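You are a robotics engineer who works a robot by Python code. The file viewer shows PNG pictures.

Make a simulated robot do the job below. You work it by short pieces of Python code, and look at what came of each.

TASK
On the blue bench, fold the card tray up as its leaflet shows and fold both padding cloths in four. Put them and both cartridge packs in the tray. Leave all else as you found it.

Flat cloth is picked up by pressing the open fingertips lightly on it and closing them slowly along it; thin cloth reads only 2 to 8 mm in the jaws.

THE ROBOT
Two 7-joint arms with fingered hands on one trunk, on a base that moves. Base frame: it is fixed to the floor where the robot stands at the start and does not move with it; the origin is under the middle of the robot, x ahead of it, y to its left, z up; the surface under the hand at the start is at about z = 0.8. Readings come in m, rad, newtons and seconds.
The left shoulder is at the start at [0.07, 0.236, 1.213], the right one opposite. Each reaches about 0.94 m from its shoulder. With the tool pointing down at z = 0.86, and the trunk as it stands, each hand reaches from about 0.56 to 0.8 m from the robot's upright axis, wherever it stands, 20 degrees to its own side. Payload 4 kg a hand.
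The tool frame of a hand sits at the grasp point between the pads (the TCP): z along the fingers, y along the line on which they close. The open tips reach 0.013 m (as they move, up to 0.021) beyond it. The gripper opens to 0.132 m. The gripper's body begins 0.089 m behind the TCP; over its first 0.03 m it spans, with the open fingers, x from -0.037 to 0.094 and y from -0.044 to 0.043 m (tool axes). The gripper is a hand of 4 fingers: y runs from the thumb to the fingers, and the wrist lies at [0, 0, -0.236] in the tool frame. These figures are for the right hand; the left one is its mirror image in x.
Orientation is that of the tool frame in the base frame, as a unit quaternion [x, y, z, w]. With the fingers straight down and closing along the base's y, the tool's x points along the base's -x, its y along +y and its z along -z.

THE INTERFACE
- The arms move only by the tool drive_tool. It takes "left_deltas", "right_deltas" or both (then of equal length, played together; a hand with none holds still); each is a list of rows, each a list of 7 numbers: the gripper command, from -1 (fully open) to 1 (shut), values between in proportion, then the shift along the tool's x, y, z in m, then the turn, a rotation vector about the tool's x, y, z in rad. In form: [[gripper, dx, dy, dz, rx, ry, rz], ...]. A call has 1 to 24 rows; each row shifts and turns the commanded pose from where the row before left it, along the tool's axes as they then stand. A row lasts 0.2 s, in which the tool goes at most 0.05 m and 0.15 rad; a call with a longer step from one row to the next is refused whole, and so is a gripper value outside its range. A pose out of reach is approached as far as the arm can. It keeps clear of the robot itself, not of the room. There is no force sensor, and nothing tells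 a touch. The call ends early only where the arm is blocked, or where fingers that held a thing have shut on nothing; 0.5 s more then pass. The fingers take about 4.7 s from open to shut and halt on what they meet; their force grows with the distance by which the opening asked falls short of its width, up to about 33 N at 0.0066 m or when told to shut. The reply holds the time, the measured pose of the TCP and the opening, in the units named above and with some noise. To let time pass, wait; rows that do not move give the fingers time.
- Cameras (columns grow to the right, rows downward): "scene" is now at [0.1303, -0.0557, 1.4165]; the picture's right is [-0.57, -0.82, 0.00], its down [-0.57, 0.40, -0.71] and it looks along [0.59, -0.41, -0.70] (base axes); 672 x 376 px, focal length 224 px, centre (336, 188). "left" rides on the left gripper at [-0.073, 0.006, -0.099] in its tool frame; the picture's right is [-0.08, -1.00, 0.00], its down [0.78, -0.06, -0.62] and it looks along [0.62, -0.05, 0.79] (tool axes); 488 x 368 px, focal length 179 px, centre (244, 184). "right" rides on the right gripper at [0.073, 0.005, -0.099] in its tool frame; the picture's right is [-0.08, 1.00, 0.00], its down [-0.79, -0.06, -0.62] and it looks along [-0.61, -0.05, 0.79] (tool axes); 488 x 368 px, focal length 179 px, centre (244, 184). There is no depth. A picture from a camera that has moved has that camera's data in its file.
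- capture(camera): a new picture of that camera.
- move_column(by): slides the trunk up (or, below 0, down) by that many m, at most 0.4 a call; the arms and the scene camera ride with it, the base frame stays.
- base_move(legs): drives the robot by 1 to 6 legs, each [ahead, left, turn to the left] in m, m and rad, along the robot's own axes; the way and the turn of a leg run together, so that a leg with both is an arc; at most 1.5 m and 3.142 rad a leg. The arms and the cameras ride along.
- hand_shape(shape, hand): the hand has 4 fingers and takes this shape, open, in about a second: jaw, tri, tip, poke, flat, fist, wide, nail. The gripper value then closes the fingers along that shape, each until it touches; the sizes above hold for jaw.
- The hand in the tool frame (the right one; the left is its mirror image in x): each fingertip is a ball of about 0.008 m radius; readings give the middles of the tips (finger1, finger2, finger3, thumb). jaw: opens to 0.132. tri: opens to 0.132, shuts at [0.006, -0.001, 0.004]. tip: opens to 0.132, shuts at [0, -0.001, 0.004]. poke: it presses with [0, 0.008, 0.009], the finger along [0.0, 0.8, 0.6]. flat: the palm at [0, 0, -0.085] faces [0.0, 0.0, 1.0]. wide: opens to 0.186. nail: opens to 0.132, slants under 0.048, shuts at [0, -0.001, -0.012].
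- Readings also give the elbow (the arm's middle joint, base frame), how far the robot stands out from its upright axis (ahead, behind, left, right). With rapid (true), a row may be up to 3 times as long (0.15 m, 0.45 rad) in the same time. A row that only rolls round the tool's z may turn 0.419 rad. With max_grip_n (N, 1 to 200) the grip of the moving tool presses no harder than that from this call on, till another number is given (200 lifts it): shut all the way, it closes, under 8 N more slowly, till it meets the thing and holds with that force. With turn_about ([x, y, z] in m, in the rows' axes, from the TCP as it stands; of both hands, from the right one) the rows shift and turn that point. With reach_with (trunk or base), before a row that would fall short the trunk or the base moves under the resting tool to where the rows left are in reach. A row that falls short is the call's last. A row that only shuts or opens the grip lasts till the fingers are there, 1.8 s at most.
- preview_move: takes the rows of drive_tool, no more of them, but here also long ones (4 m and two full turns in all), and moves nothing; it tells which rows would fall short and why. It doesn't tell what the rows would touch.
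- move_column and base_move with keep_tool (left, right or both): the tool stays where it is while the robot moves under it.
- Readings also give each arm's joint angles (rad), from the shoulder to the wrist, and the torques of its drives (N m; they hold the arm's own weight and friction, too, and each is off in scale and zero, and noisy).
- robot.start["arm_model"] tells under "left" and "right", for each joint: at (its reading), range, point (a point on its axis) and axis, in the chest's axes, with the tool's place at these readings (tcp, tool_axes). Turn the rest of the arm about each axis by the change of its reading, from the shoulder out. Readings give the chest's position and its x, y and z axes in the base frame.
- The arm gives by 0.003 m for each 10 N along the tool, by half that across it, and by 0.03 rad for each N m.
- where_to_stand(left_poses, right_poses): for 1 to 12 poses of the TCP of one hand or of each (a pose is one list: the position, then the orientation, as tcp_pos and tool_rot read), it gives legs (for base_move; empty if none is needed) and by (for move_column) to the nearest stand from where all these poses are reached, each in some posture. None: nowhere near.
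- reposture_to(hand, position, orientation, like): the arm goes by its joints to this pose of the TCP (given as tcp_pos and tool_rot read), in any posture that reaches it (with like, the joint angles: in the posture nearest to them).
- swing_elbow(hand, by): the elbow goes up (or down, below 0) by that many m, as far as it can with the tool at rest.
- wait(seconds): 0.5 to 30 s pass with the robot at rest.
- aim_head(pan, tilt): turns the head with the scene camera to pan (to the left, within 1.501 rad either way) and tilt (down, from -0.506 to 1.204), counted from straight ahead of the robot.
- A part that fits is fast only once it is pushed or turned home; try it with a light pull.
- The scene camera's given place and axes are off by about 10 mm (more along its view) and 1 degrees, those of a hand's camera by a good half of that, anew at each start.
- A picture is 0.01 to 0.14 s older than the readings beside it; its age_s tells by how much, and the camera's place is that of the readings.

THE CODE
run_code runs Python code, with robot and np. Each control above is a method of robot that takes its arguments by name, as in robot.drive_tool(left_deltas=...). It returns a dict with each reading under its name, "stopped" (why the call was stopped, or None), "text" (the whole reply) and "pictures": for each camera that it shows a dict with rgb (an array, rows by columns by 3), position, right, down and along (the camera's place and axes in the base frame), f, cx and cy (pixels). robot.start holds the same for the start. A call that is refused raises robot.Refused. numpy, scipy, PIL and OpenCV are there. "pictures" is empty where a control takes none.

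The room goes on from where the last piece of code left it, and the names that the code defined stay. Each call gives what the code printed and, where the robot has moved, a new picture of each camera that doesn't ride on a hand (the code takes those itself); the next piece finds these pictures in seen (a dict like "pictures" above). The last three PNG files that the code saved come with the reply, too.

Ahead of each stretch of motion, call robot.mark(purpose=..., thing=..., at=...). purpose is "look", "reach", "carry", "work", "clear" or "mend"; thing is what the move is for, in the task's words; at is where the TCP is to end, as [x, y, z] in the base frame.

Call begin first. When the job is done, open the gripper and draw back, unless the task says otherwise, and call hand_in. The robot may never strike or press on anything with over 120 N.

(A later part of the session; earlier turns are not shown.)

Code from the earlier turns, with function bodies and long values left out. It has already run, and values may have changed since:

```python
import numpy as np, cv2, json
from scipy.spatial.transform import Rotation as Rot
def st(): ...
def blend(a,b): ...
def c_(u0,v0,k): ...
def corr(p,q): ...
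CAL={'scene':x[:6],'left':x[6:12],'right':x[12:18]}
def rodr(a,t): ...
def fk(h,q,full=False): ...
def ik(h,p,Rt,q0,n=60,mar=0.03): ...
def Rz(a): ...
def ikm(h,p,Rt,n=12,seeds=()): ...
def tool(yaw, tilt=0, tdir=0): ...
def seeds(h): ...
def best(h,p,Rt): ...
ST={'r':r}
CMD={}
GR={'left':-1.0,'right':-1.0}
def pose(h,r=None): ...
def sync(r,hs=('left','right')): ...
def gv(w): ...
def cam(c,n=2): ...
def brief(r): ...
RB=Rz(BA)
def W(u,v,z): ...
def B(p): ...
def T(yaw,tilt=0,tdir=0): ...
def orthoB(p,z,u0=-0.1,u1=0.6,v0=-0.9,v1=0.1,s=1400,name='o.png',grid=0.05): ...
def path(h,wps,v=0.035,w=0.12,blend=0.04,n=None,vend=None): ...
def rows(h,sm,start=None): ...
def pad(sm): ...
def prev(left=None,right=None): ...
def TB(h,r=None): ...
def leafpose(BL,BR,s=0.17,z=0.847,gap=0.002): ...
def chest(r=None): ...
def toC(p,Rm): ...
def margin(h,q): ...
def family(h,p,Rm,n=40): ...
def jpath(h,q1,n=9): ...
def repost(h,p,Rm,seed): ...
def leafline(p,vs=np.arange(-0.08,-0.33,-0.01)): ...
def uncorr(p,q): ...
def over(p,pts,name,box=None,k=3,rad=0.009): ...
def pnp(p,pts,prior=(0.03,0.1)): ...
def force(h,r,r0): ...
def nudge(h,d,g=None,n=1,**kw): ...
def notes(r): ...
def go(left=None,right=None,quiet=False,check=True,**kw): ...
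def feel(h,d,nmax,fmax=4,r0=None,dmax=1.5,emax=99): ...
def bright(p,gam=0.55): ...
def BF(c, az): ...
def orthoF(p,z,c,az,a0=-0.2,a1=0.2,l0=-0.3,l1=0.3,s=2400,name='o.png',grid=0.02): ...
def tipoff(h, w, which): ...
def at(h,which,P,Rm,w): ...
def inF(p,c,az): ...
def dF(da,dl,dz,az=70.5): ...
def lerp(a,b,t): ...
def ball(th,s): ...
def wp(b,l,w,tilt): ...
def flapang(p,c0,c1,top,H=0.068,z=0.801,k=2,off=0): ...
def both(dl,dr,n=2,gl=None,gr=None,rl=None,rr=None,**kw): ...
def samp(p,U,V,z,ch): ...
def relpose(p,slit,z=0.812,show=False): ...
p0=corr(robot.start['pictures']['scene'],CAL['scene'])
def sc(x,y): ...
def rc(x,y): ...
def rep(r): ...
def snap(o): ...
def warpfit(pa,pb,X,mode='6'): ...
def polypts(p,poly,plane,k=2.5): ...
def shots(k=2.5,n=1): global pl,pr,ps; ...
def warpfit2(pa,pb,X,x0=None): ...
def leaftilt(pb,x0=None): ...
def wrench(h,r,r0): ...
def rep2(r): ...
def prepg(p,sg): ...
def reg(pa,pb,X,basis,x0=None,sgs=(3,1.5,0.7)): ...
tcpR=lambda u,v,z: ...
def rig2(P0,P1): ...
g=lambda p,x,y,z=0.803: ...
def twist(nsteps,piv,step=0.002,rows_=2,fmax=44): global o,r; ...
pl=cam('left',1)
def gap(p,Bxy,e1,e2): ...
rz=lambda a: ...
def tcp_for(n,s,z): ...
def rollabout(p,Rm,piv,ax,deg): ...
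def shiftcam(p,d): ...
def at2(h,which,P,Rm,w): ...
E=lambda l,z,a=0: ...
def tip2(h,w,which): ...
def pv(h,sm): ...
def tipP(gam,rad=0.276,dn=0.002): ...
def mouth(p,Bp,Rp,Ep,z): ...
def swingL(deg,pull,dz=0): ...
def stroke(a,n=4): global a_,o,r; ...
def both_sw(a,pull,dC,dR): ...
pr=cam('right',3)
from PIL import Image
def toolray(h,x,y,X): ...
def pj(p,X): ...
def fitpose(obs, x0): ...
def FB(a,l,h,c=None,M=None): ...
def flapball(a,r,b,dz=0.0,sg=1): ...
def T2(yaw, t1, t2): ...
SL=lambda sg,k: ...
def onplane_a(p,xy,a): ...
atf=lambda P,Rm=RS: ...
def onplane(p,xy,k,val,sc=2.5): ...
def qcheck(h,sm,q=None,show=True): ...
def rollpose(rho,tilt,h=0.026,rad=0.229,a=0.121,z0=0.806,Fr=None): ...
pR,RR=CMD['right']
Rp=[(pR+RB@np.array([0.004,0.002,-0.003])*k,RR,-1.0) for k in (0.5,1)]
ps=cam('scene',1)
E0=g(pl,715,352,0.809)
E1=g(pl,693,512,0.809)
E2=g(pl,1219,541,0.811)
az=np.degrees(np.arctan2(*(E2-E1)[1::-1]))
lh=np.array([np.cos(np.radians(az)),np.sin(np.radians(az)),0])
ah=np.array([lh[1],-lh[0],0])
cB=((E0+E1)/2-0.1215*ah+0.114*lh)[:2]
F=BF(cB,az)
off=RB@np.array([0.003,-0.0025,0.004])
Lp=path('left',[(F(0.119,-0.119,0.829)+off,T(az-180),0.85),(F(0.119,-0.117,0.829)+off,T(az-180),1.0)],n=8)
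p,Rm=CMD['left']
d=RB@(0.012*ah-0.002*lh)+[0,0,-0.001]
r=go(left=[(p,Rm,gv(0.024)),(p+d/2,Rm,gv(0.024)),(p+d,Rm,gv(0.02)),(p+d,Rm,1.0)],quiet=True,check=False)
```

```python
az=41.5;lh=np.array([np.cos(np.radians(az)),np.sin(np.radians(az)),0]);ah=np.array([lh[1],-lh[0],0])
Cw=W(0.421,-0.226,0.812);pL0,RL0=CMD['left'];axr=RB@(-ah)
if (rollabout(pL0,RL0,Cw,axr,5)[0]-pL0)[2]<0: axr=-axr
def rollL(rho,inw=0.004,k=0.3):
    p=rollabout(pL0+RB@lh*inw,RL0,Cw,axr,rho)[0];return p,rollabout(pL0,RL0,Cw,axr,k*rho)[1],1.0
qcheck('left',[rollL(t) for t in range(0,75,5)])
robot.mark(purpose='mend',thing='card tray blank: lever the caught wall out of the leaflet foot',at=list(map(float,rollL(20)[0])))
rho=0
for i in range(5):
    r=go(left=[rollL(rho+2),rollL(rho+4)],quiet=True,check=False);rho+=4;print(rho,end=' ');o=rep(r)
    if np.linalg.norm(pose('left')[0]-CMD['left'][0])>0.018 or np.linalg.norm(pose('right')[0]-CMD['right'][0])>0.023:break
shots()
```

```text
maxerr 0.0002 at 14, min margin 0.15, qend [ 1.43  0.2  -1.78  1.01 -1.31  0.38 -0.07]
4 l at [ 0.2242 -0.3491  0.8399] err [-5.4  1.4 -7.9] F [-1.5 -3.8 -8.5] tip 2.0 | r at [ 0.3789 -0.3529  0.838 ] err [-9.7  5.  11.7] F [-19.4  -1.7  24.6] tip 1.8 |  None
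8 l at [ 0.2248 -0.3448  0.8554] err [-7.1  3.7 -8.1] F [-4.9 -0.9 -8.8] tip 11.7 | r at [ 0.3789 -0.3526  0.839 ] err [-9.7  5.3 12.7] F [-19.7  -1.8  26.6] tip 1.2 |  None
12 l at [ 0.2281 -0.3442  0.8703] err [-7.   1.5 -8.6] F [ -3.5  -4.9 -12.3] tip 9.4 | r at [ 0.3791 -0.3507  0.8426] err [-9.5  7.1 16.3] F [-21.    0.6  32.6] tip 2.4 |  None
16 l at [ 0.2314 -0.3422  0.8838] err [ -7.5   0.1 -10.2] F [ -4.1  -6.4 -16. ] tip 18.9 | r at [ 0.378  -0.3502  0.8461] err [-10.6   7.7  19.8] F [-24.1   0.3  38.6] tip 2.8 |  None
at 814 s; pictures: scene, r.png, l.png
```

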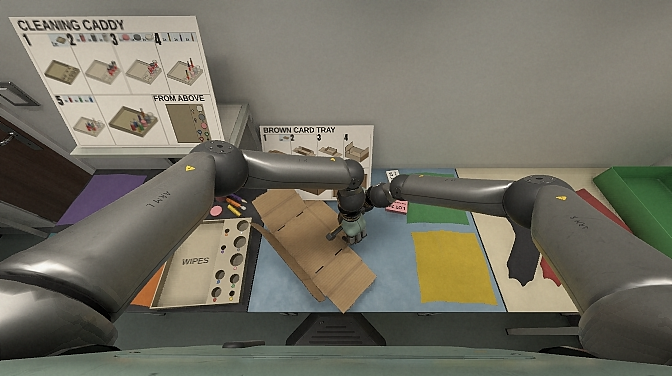

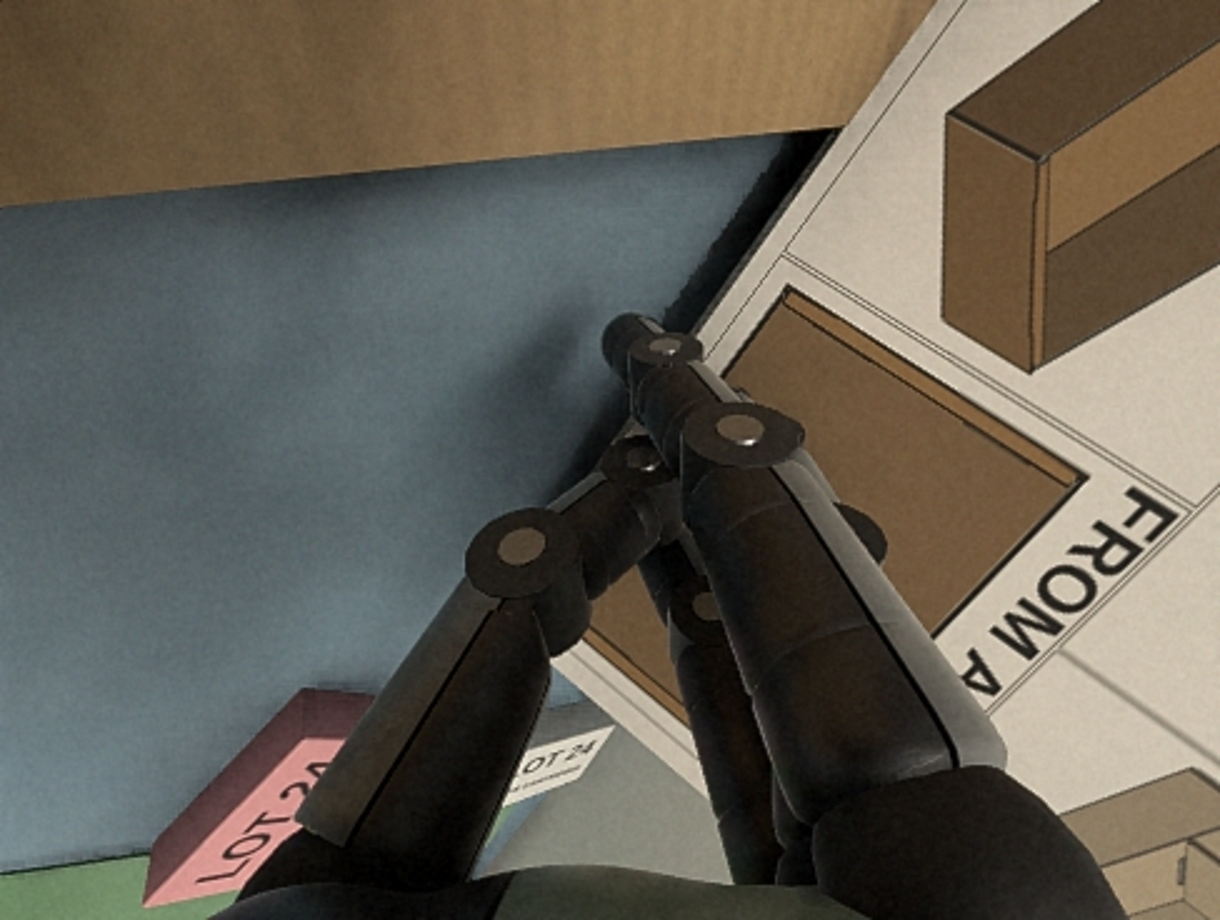

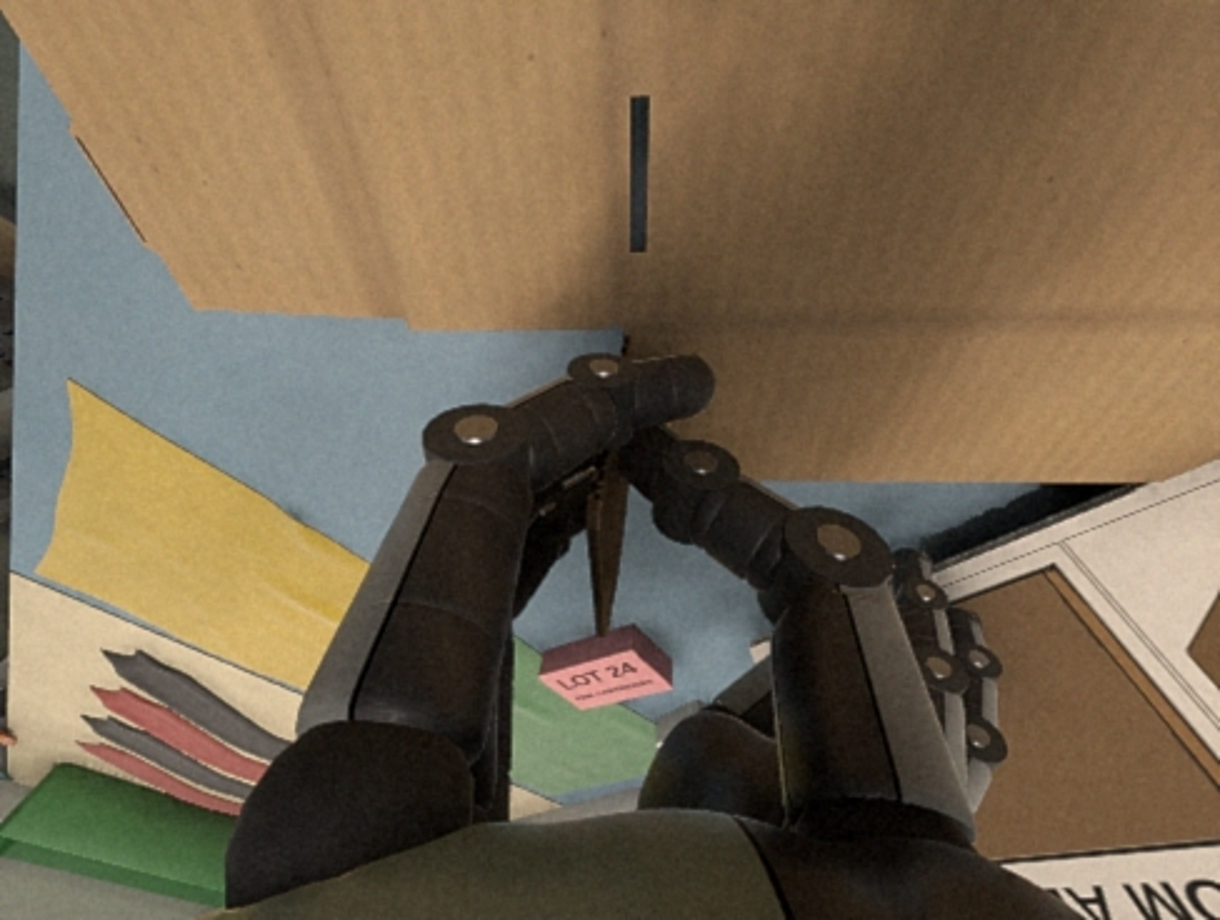

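```python
orthoB(p0 if 'position' in p0 else corr(p0,CAL['scene']),0.806,0.0,0.62,-0.65,0.1,1500,'o.png',0.05)
Image.fromarray(p0['rgb']).resize((1680,940),Image.LANCZOS).save('s.png')
pr_a=pr;pr=cam('right',1)
a=Image.fromarray(pr_a['rgb'][0:120,270:420]).resize((750,600),Image.BICUBIC);b=Image.fromarray(pr['rgb'][0:120,270:420]).resize((750,600),Image.BICUBIC)
im=Image.new('RGB',(1500,600));im.paste(a,(0,0));im.paste(b,(750,0));im.save('c.png')
```

```text
at 816 s; pictures: o.png, s.png, c.png
```

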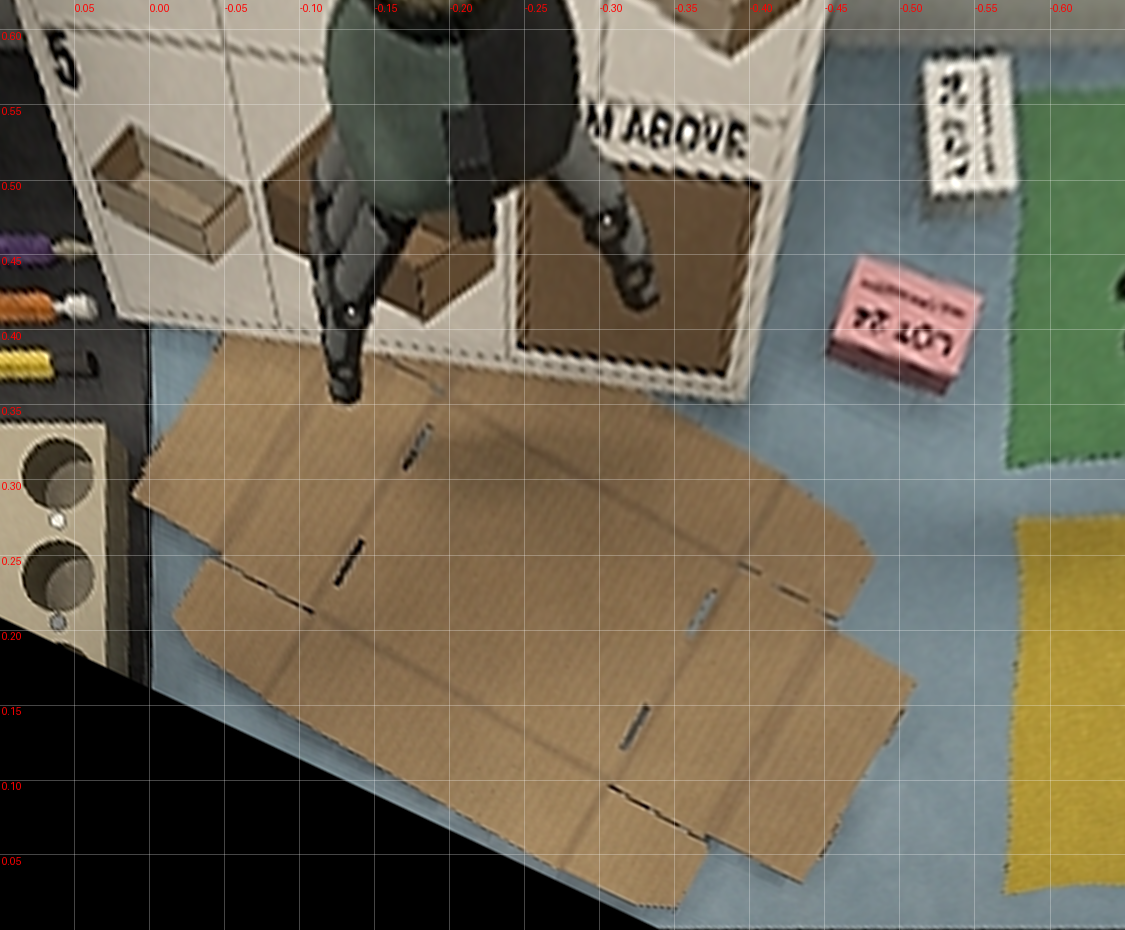

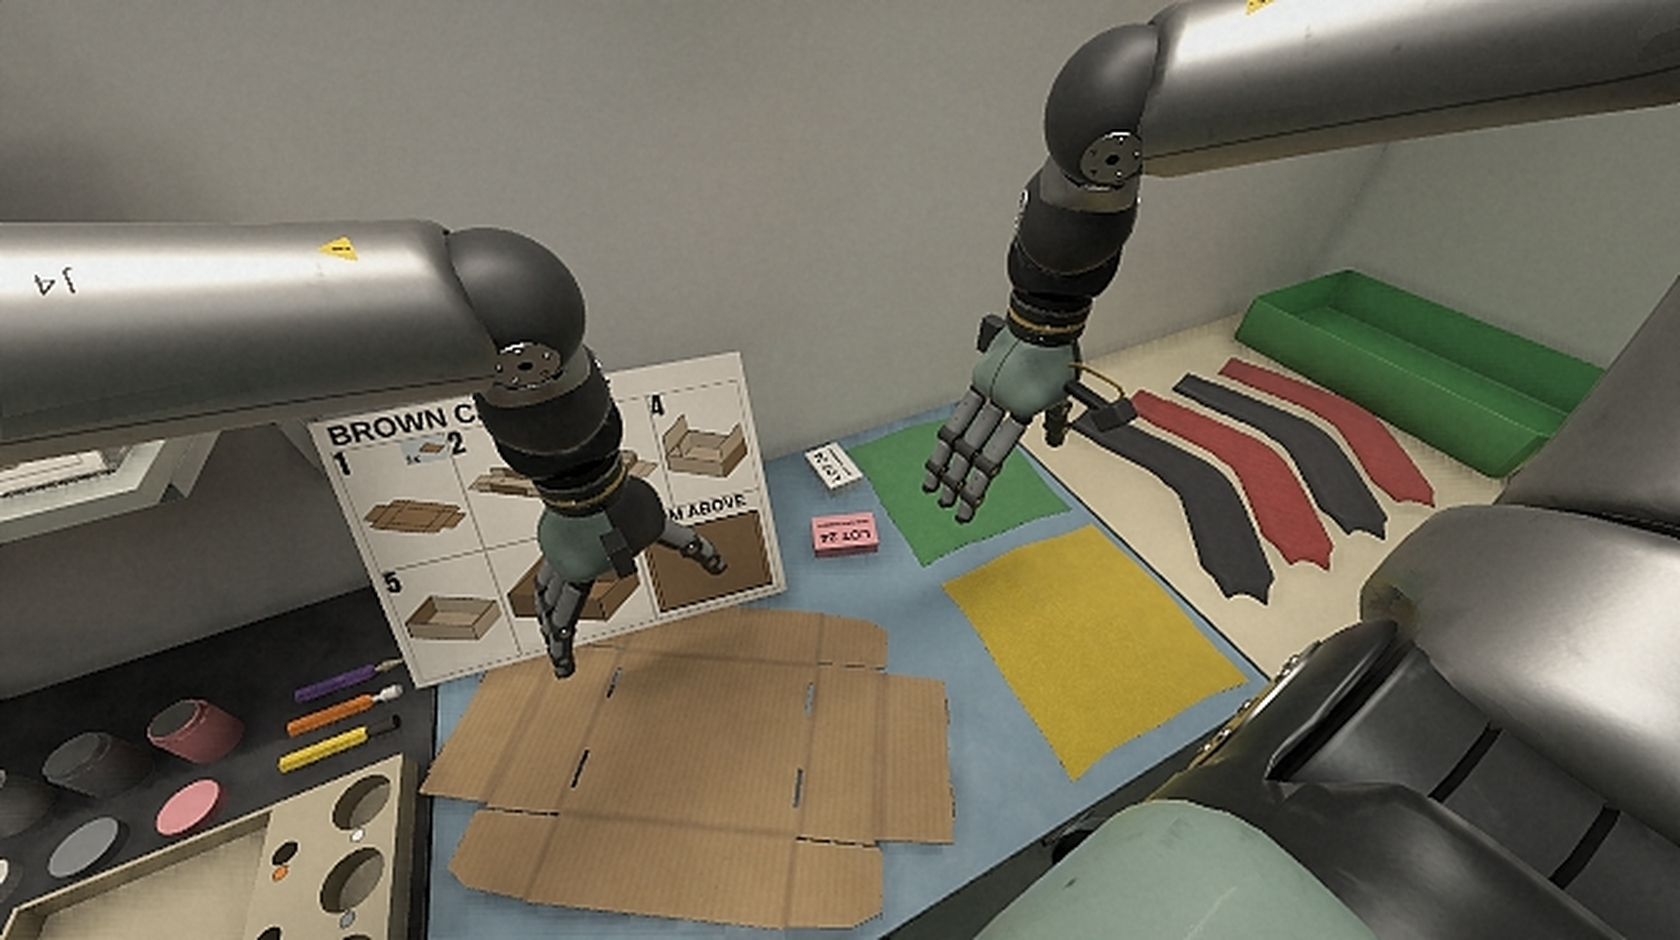

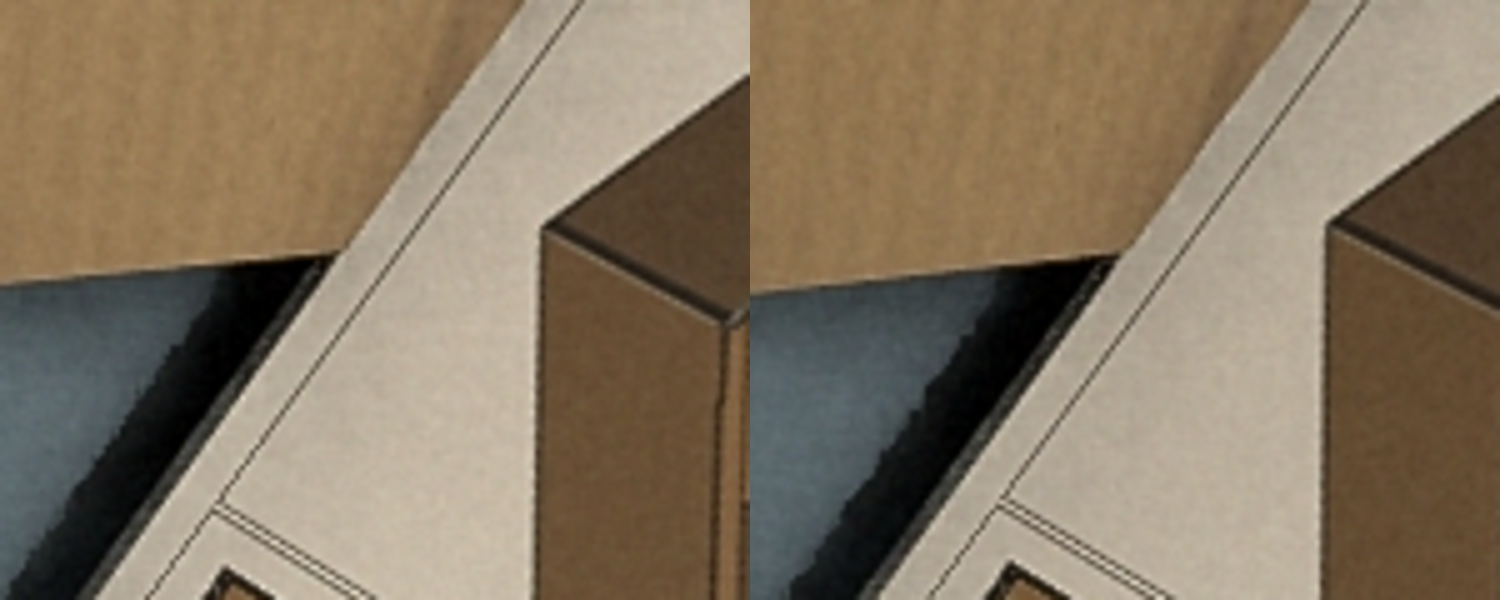

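```python
import cv2
from PIL import ImageDraw
def rectC(p,z,c=(0.40,-0.235),half=0.045,s=600):
    uu=c[0]+half-np.arange(s)*2*half/s;vv=c[1]+half-np.arange(s)*2*half/s
    U,V=np.meshgrid(uu,vv,indexing='ij');X=np.stack([U,V,np.full_like(U,z)],-1)@RB.T+W(0,0,0)
    xy=pj(p,X.reshape(-1,3)).reshape(s,s,2).astype(np.float32)
    im=cv2.remap(p['rgb'],xy[...,0],xy[...,1],cv2.INTER_CUBIC)
    im=np.clip((im.astype(float)-40)*1.9,0,255).astype(np.uint8);im=Image.fromarray(im);d=ImageDraw.Draw(im)
    for k in range(0,int(2*half*100)+1):
        t=k*0.01/(2*half)*s;d.line([(t,0),(t,8)],fill=(255,0,0));d.line([(0,t),(8,t)],fill=(255,0,0))
    return im
hist=[(816,pr)]
pW,RW=CMD['left']
def wig(deg,pull,dz=0.0):
    S=Rot.from_rotvec([0,0,np.radians(deg)]).as_matrix();return Cw+S@(pW-RB@lh*pull-Cw)+[0,0,dz],S@RW,1.0
pR,RR=CMD['right']
r=go(left=[wig(0,0.005)],right=[(pR+[0,0,0.003],RR,-1.0)],quiet=True,check=False);rep(r)
seq=[wig(a,0.005) for a in (-3,-7,-9,-6,0,6,9,6,0,-6,-9,-6,0,6,9,6,2,0)]
r=go(left=seq,quiet=True,check=False);rep(r);shots();hist.append((r['time'],pr))
im=Image.new('RGB',(1200,600))
for i,(t,p) in enumerate(hist):im.paste(rectC(p,0.822),(600*i,0))
im.save('c.png')
```

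```text
l at [ 0.2302 -0.3446  0.8813] err [ -5.    1.  -12.7] F [-3.9 -0.5 -3. ] tip 18.8 | r at [ 0.3752 -0.3501  0.8467] err [-13.5   7.8  17.4] F [-7.2 -2.   8.4] tip 4.0 |  None
l at [ 0.2298 -0.347   0.8813] err [ -5.4  -1.4 -12.7] F [-2.3 -7.  -4.2] tip 18.1 | r at [ 0.3759 -0.3462  0.8483] err [-12.8  11.7  19. ] F [-4.2  4.9  7.6] tip 4.0 |  None
at 823 s; pictures: scene, r.png, l.png, c.png
```

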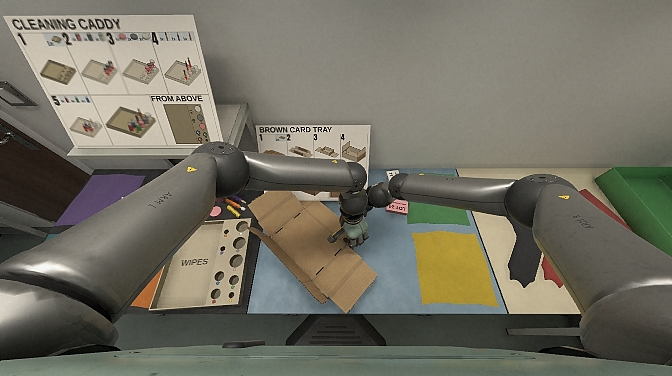

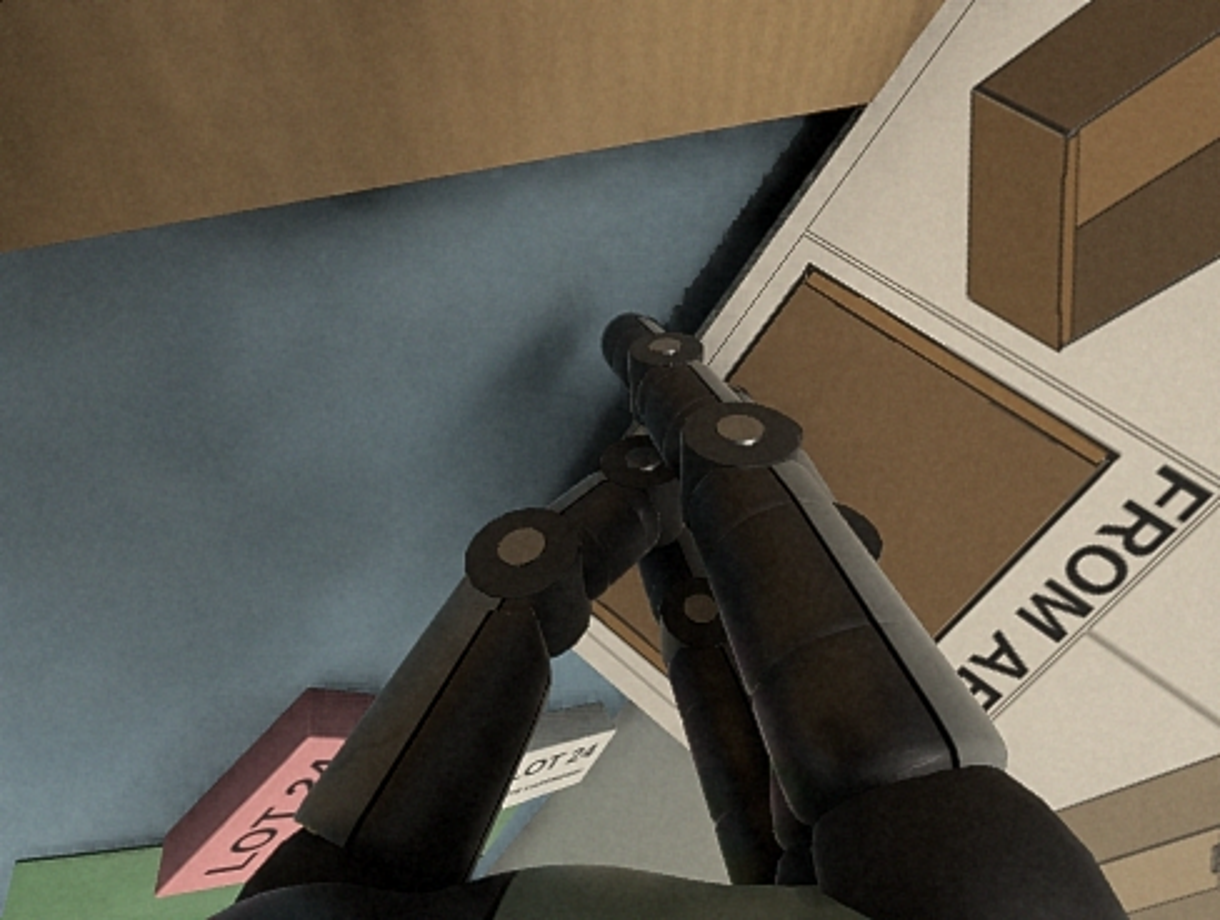

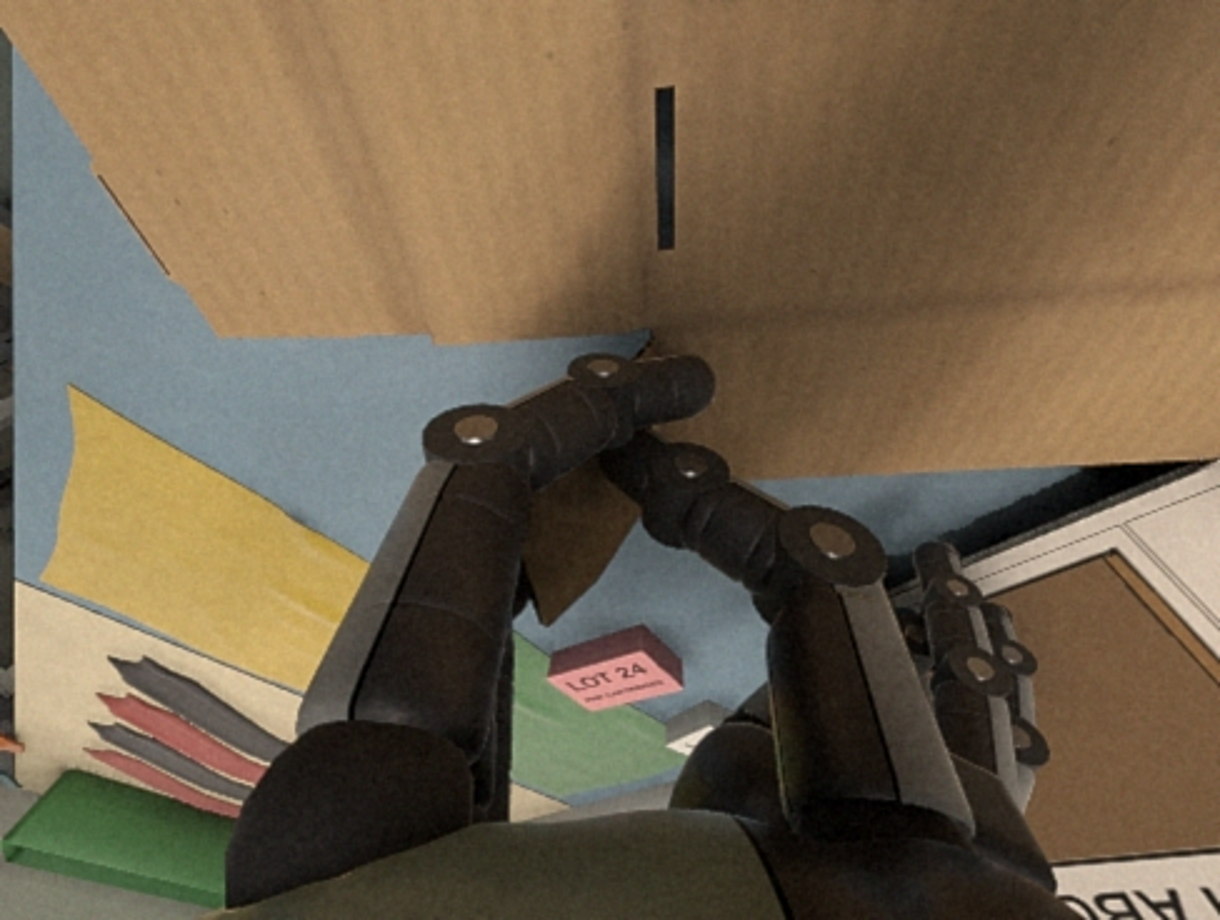

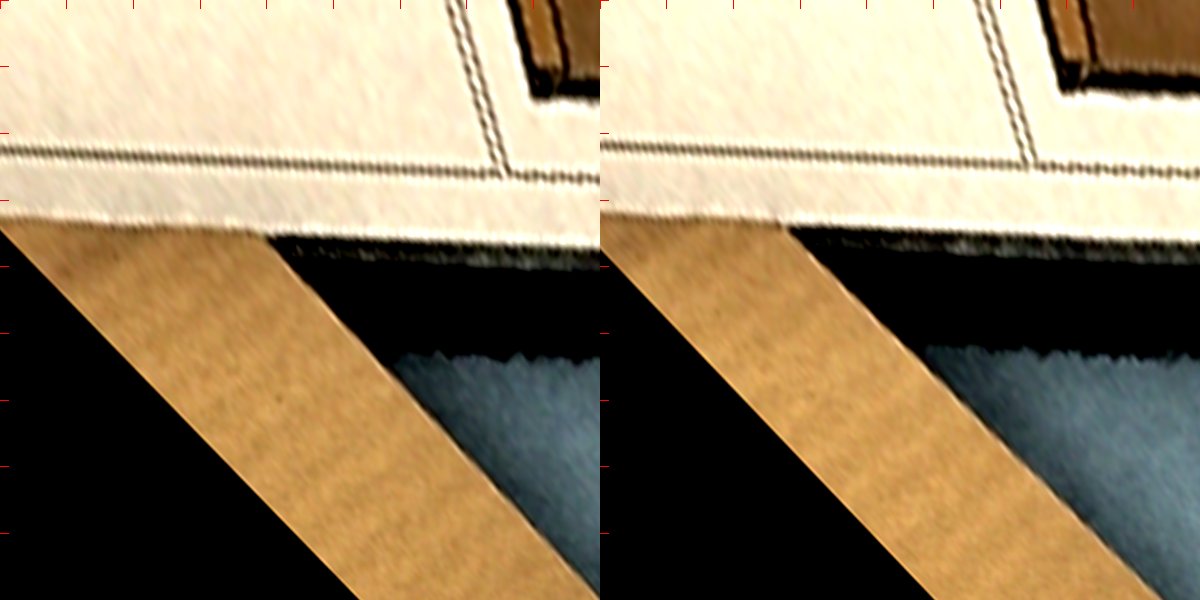

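```python
import re,ast
def truecmd(show=True):
    t=robot.preview_move(left_deltas=[[GR['left'],0,0,0,0,0,0]],right_deltas=[[GR['right'],0,0,0,0,0,0]]);out={}
    for h in ('left','right'):
        m=re.search(h+r' fingertips at the last pose[^:]*: (\[\[.*\]\])',t['text']);tp=np.array(ast.literal_eval(m.group(1)))
        loc=np.array(ST['r'][h+'_fingertips']);p=(tp-loc@CMD[h][1].T).mean(0);out[h]=p
        if show:print(h,'true cmd',np.round(B(p),4),'my cmd',np.round(B(CMD[h][0]),4),'meas',np.round(B(pose(h)[0]),4))
    return out
tc=truecmd()
```

```text
left true cmd [ 0.2302 -0.3432  0.8829] my cmd [ 0.2352 -0.3456  0.894 ] meas [ 0.2298 -0.347   0.8813]
right true cmd [ 0.38   -0.3497  0.8464] my cmd [ 0.3886 -0.3578  0.8293] meas [ 0.3759 -0.3462  0.8483]
at 825 s; pictures: scene
```

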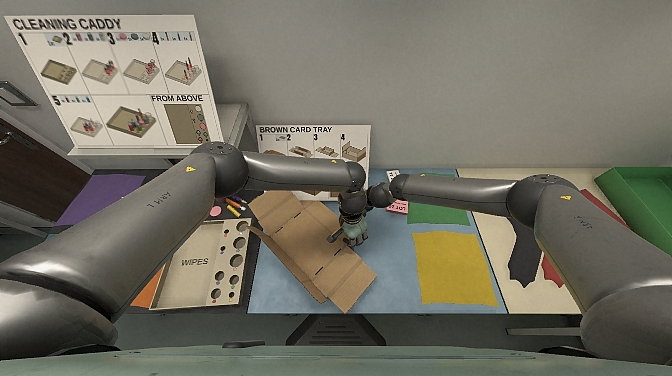

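```python
for h in tc: CMD[h]=(tc[h],pose(h)[1])
from scipy.ndimage import gaussian_filter1d, map_coordinates
def samp(p,UV,z):
    X=np.c_[UV.reshape(-1,2),np.full(UV.size//2,z)]@RB.T+W(0,0,0);xy=pj(p,X)
    ok=(xy[:,0]>=0)&(xy[:,0]<487)&(xy[:,1]>=0)&(xy[:,1]<367)
    o=np.stack([map_coordinates(p['rgb'][...,k].astype(float),[xy[:,1],xy[:,0]],order=1,mode='nearest') for k in range(3)],-1);o[~ok]=np.nan
    return o.reshape(UV.shape[:-1]+(3,))
def measC(p,z,Q0,th0=45):
    Q0=np.array(Q0);t=np.radians(90-th0);l_=np.array([np.cos(t),np.sin(t)]);a_=np.array([l_[1],-l_[0]])
    pts=[];w=np.arange(-0.012,0.012,0.0001)
    for s in np.arange(0.016,0.06,0.002):
        UV=Q0-s*l_+w[:,None]*a_;c=samp(p,UV,z);f=np.nan_to_num(c[:,0]-c[:,2],nan=50);f=gaussian_filter1d(f,4,order=1);pts.append(UV[np.argmin(f[10:-10])+10])
    pts=np.array(pts);m=pts.mean(0);l_=np.linalg.svd(pts-m)[2][0];l_*=np.sign(l_[1]);a_=np.array([l_[1],-l_[0]])
    ms=[];w=np.arange(-0.012,0.012,0.0001)
    for s in np.arange(0.016,0.05,0.002):
        UV=Q0+[0,-s]+w[:,None]*np.array([1,0]);f=gaussian_filter1d(np.nan_to_num(samp(p,UV,z).mean(1)),4,order=1);f[np.nan_to_num(samp(p,UV-[0.0015,0],z).mean(1))>80]=0;ms.append(UV[np.argmax(f)])
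    ms=np.array(ms);m2=ms.mean(0);e=np.linalg.svd(ms-m2)[2][0];e*=np.sign(e[1]);n=np.array([e[1],-e[0]])
    Q=m+l_*np.linalg.solve(np.c_[l_,-e],m2-m)[0];th=np.degrees(np.arccos(l_@e))
    xs=np.arange(0.015,0.06,0.0001);f=samp(p,Q-xs[:,None,None]*e+np.arange(0.012,0.016,0.001)[None,:,None]*n,z).mean((1,2));dv=xs[np.argmin(gaussian_filter1d(f,8)[:int(len(xs)*0.8)])]
    L=np.arange(-0.05,0.03,0.0002);A=np.arange(0.002,0.03,0.0005)
    UV=Q+L[:,None,None]*l_-A[None,:,None]*a_;c=samp(p,UV,z)[...,0];c[(UV-Q)@n>-0.0012]=np.nan
    import warnings
    with warnings.catch_warnings():
        warnings.simplefilter('ignore');prof=np.nanmean(c,1)
    return dict(Q=Q,th=th,div=dv,L=L,prof=prof,img=c)
def plotprof(ms,name='c.png'):
    im=Image.new('RGB',(1200,160*len(ms)),'white');d=ImageDraw.Draw(im)
    for i,m in enumerate(ms):
        f=m['prof']/np.nanmedian(m['prof']);d.text((5,160*i+5),'th %.1f div %.1f'%(m['th'],m['div']*1000),fill=(0,0,0))
        for k in range(-50,31,5):d.line([((k+50)*15,160*i),((k+50)*15,160*i+160)],fill=(200,200,255) if k else (255,0,0));d.text(((k+50)*15+2,160*i+148),str(k),fill=(0,0,200))
        d.line([((l+0.05)*15000,160*i+50-(v-1)*450) for l,v in zip(m['L'],f) if np.isfinite(v)],fill=(0,0,0))
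    im.save(name)
MS=[measC(hist[0][1],0.822,(0.409,-0.2305)),measC(hist[1][1],0.822,(0.410,-0.2185))]
for m in MS:print(m['Q'],m['th'],m['div'])
plotprof(MS)
```

```text
[ 0.4101 -0.2292] 44.59604571231697 0.034899999999999876
[ 0.4118 -0.2174] 42.062569523481365 0.035799999999999874
at 825 s; pictures: c.png
```

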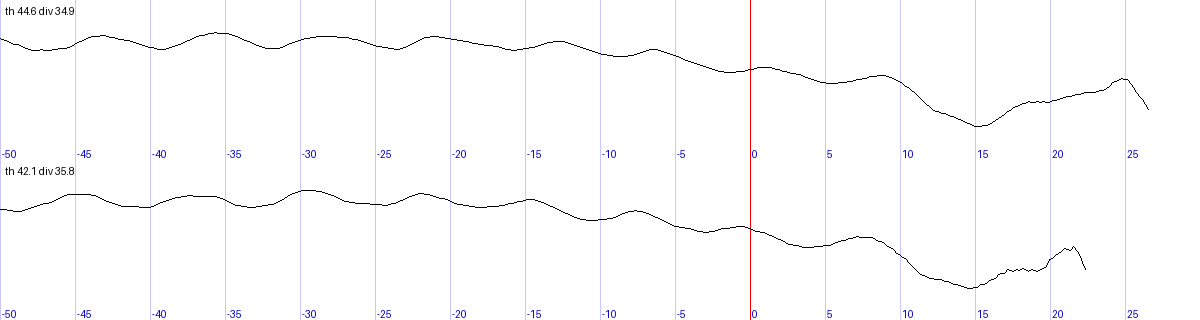

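```python
def crease(m):
    L=m['L'];f=m['prof'];ok=np.isfinite(f)&(L>0.002);g_=gaussian_filter1d(np.where(np.isfinite(f),f,np.nanmedian(f)),6);return L[ok][np.argmin(g_[ok])]
def look(z=0.822,th0=None,n=1):
    global pr
    pr=cam('right',n);m=measC(pr,z,MS[-1]['Q'],th0 or MS[-1]['th']);MS.append(m);c=crease(m)
    print('Q',np.round(m['Q'],4),'th %.1f div %.1f QC %.1f d %.1f c0 %.1f'%(m['th'],m['div']*1e3,c*1e3,c*1e3*np.sin(np.radians(m['th'])),(m['div']+c*np.cos(np.radians(m['th'])))*1e3));return m
az=45.5;lh=np.array([np.cos(np.radians(az)),np.sin(np.radians(az)),0])
robot.mark(purpose='mend',thing='card tray blank: steady pull on the caught corner',at=list(map(float,CMD['left'][0])))
r=both(tuple(-0.006*lh+[0,0,0.004]),(0.002,0.002,-0.007),n=2,check=False);rep(r);look()
r=robot.wait(seconds=12);ST['r']=r;rep(r);look()
plotprof(MS);shots()
```

```text
l at [ 0.2271 -0.3457  0.883 ] err [ 1.1  1.8 -3.9] F [  2.4  -1.  -10. ] tip 18.1 | r at [ 0.3775 -0.3446  0.8483] err [-4.5  3.1  8.9] F [-10.3   0.4  21.8] tip 0.8 |  None
Q [ 0.412  -0.2171] th 43.3 div 35.8 QC 14.8 d 10.1 c0 46.6
l at [ 0.2261 -0.3461  0.8835] err [ 0.   1.4 -3.4] F [ 0.6 -0.5 -8.2] tip 18.2 | r at [ 0.3753 -0.3456  0.8461] err [-6.8  2.2  6.7] F [-13.4  -1.   19.7] tip 0.6 |  None
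Q [ 0.4126 -0.2171] th 43.3 div 36.1 QC 14.2 d 9.7 c0 46.4
at 838 s; pictures: scene, c.png, r.png, l.png
```

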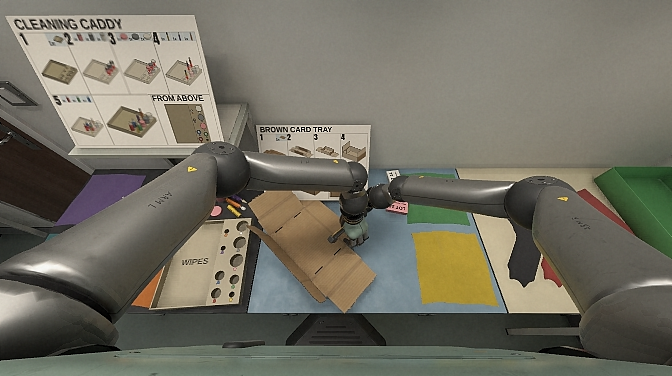

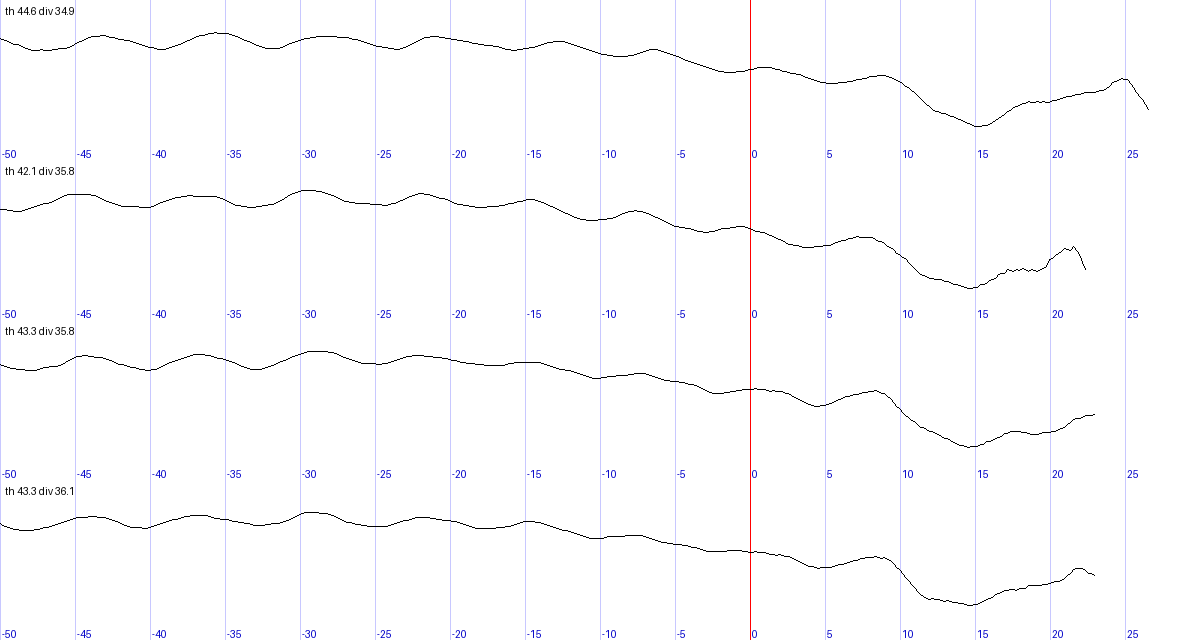

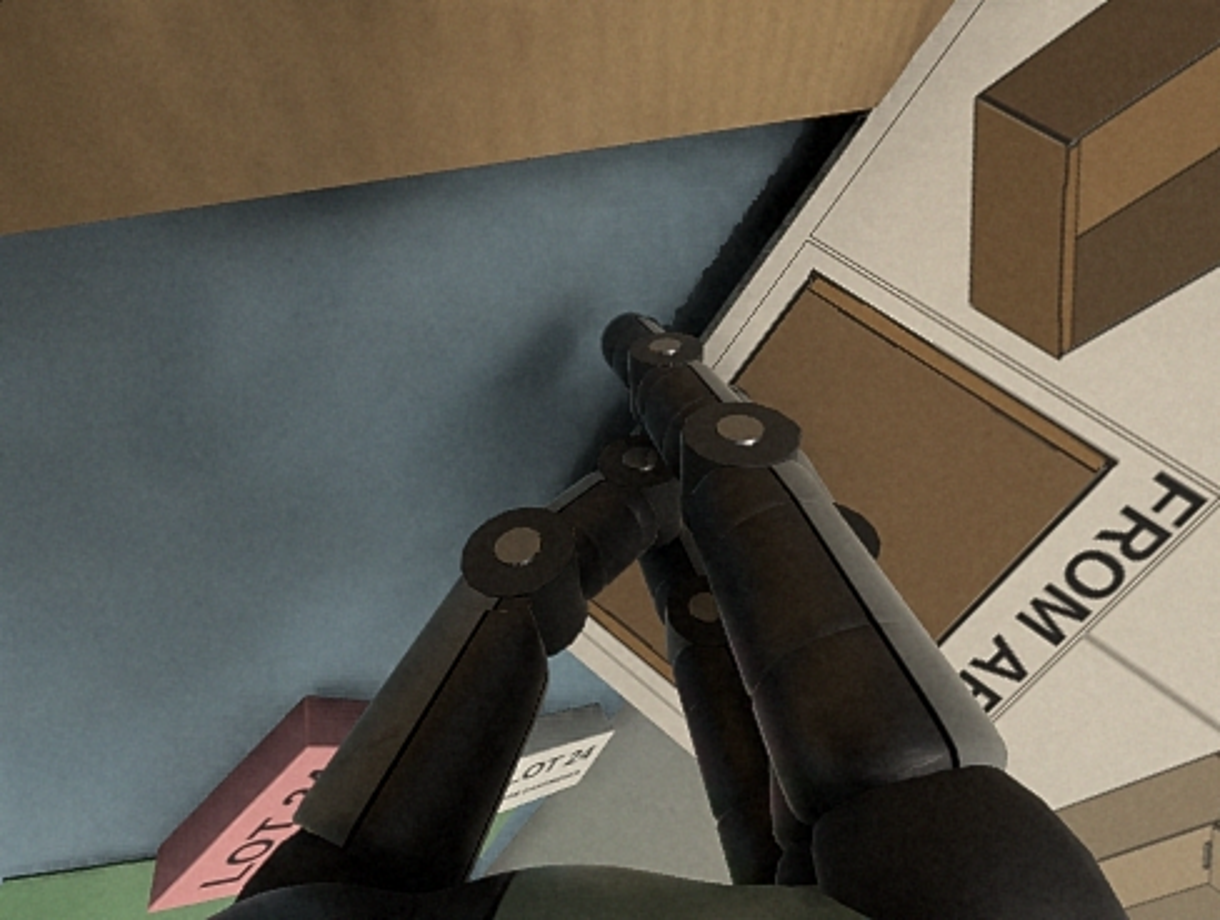

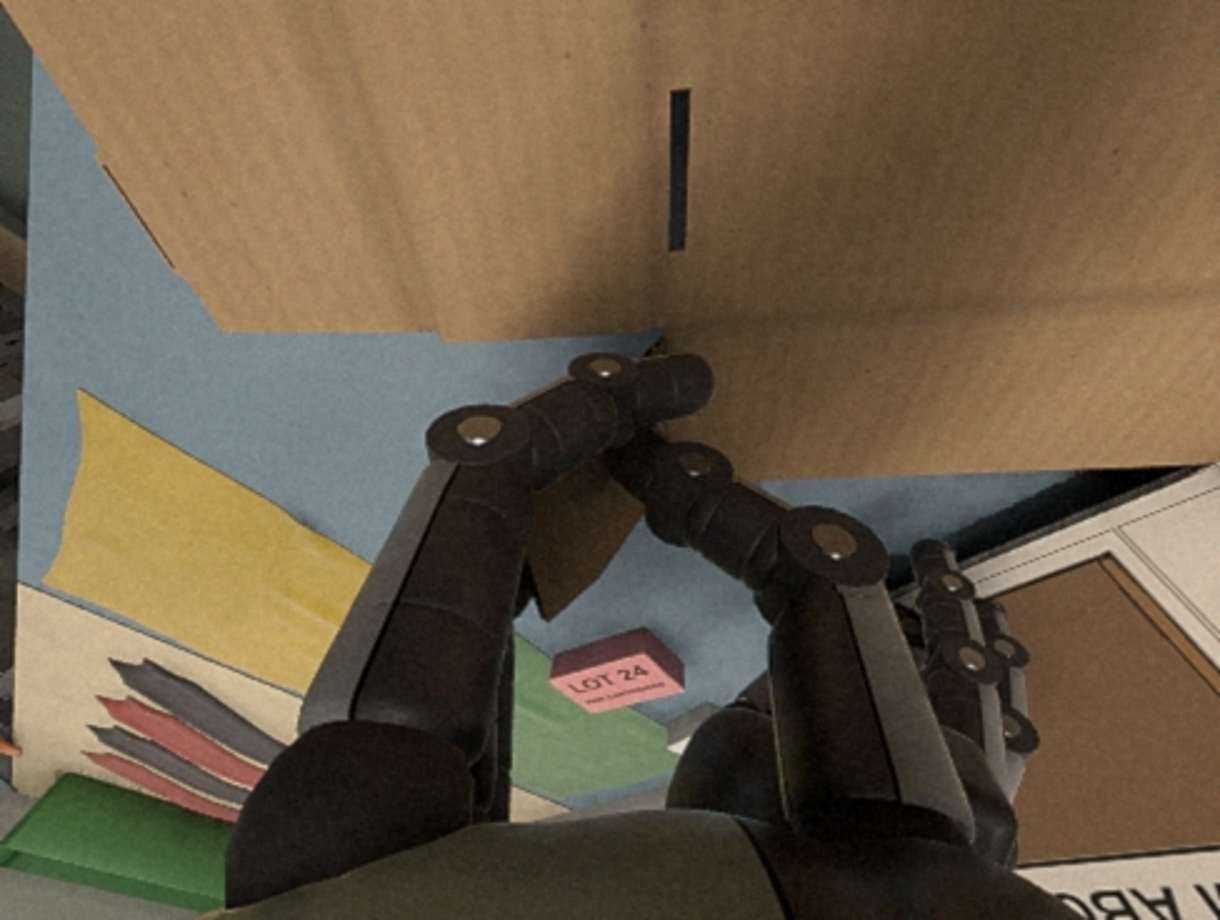

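```python
Cw=W(0.418,-0.212,0.83)
r=both(tuple(-0.007*lh+[0,0,-0.002]),None,n=1,check=False);rep(r)
pW,RW=CMD['left']
def wigset(amp=9,cyc=2,pull=0):
    a=[-3,-7]+[-9,-6,0,6,9,6,0,-6]*cyc;a=a[:-2]+[2,0]
    r=go(left=[wig(t*amp/9,pull) for t in a],quiet=True,check=False);rep(r);return r
for k in range(2):
    r=wigset(11,2);m=look()
plotprof(MS[-4:]);shots()
```

```text
l at [ 0.225  -0.3491  0.8817] err [ 3.9  3.4 -3.2] F [ 5.4  2.2 -7.4] tip 18.2 | r at [ 0.3757 -0.3458  0.8451] err [-6.3  1.9  5.7] F [-12.   -1.3  16.6] tip 1.4 |  None
t 842.5 stopped None
left [ 0.3939 -0.1983  0.8826] err mm [  2.4 -22.2  -2.3] rot [0.001 0.023 0.12 ] w 0.0 q [ 1.15 -0.08 -1.86  1.13 -1.13 -0.17  0.43] tau [25.71, -1.21, 7.14, -1.91, 4.07, -3.15, 0.29]
right [ 0.5393 -0.1954  0.8451] err mm [-11.7   2.1   5.7] rot [-0.006 -0.021  0.003] w 0.0 q [ 1.    0.49 -1.82  1.33 -0.36 -0.31  1.37] tau [22.4, 1.81, 9.46, -4.76, 3.62, -2.01, -0.2]
Traceback (most recent call last):
  File "code205", line 9, in <module>
    r=wigset(11,2);m=look()
  File "code205", line 7, in wigset
    r=go(left=[wig(t*amp/9,pull) for t in a],quiet=True,check=False);rep(r);return r
  File "code30", line 16, in go
    brief(r);sync(r,list(sm));raise RuntimeError('cut short: %s %s'%(r['stopped'],notes(r)))
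                              ^^^^^^^^^^^^^^^^^^^^^^^^^^^^^^^^^^^^^^^^^^^^^^^^^^^^^^^^^^^^^^
RuntimeError: cut short: None ['left hand out of reach, approached as far as the arm can: row 7 (row 7: the arm would meet the other arm; short by 0.015 m and 0.052 rad)', "left joints allow a turn about the tool's z of: [0.873, -1.047]"]
at 843 s; pictures: scene
```

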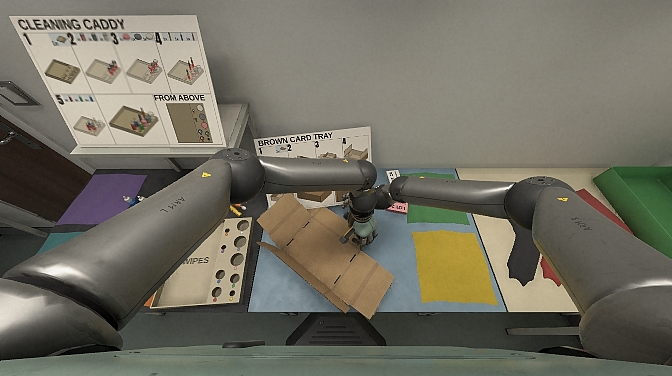

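```python
tc=truecmd();shots()
ps=corr(seen['scene'],CAL['scene']);orthoB(ps,0.806,-0.1,0.62,-0.65,0.2,1300,'o.png',0.05)
```

```text
left true cmd [ 0.2418 -0.3765  0.8857] my cmd [ 0.2271 -0.374   0.8826] meas [ 0.2271 -0.374   0.8826]
right true cmd [ 0.3849 -0.3453  0.8405] my cmd [ 0.382  -0.3477  0.8394] meas [ 0.3701 -0.3475  0.8451]
at 845 s; pictures: scene, r.png, l.png, o.png
```

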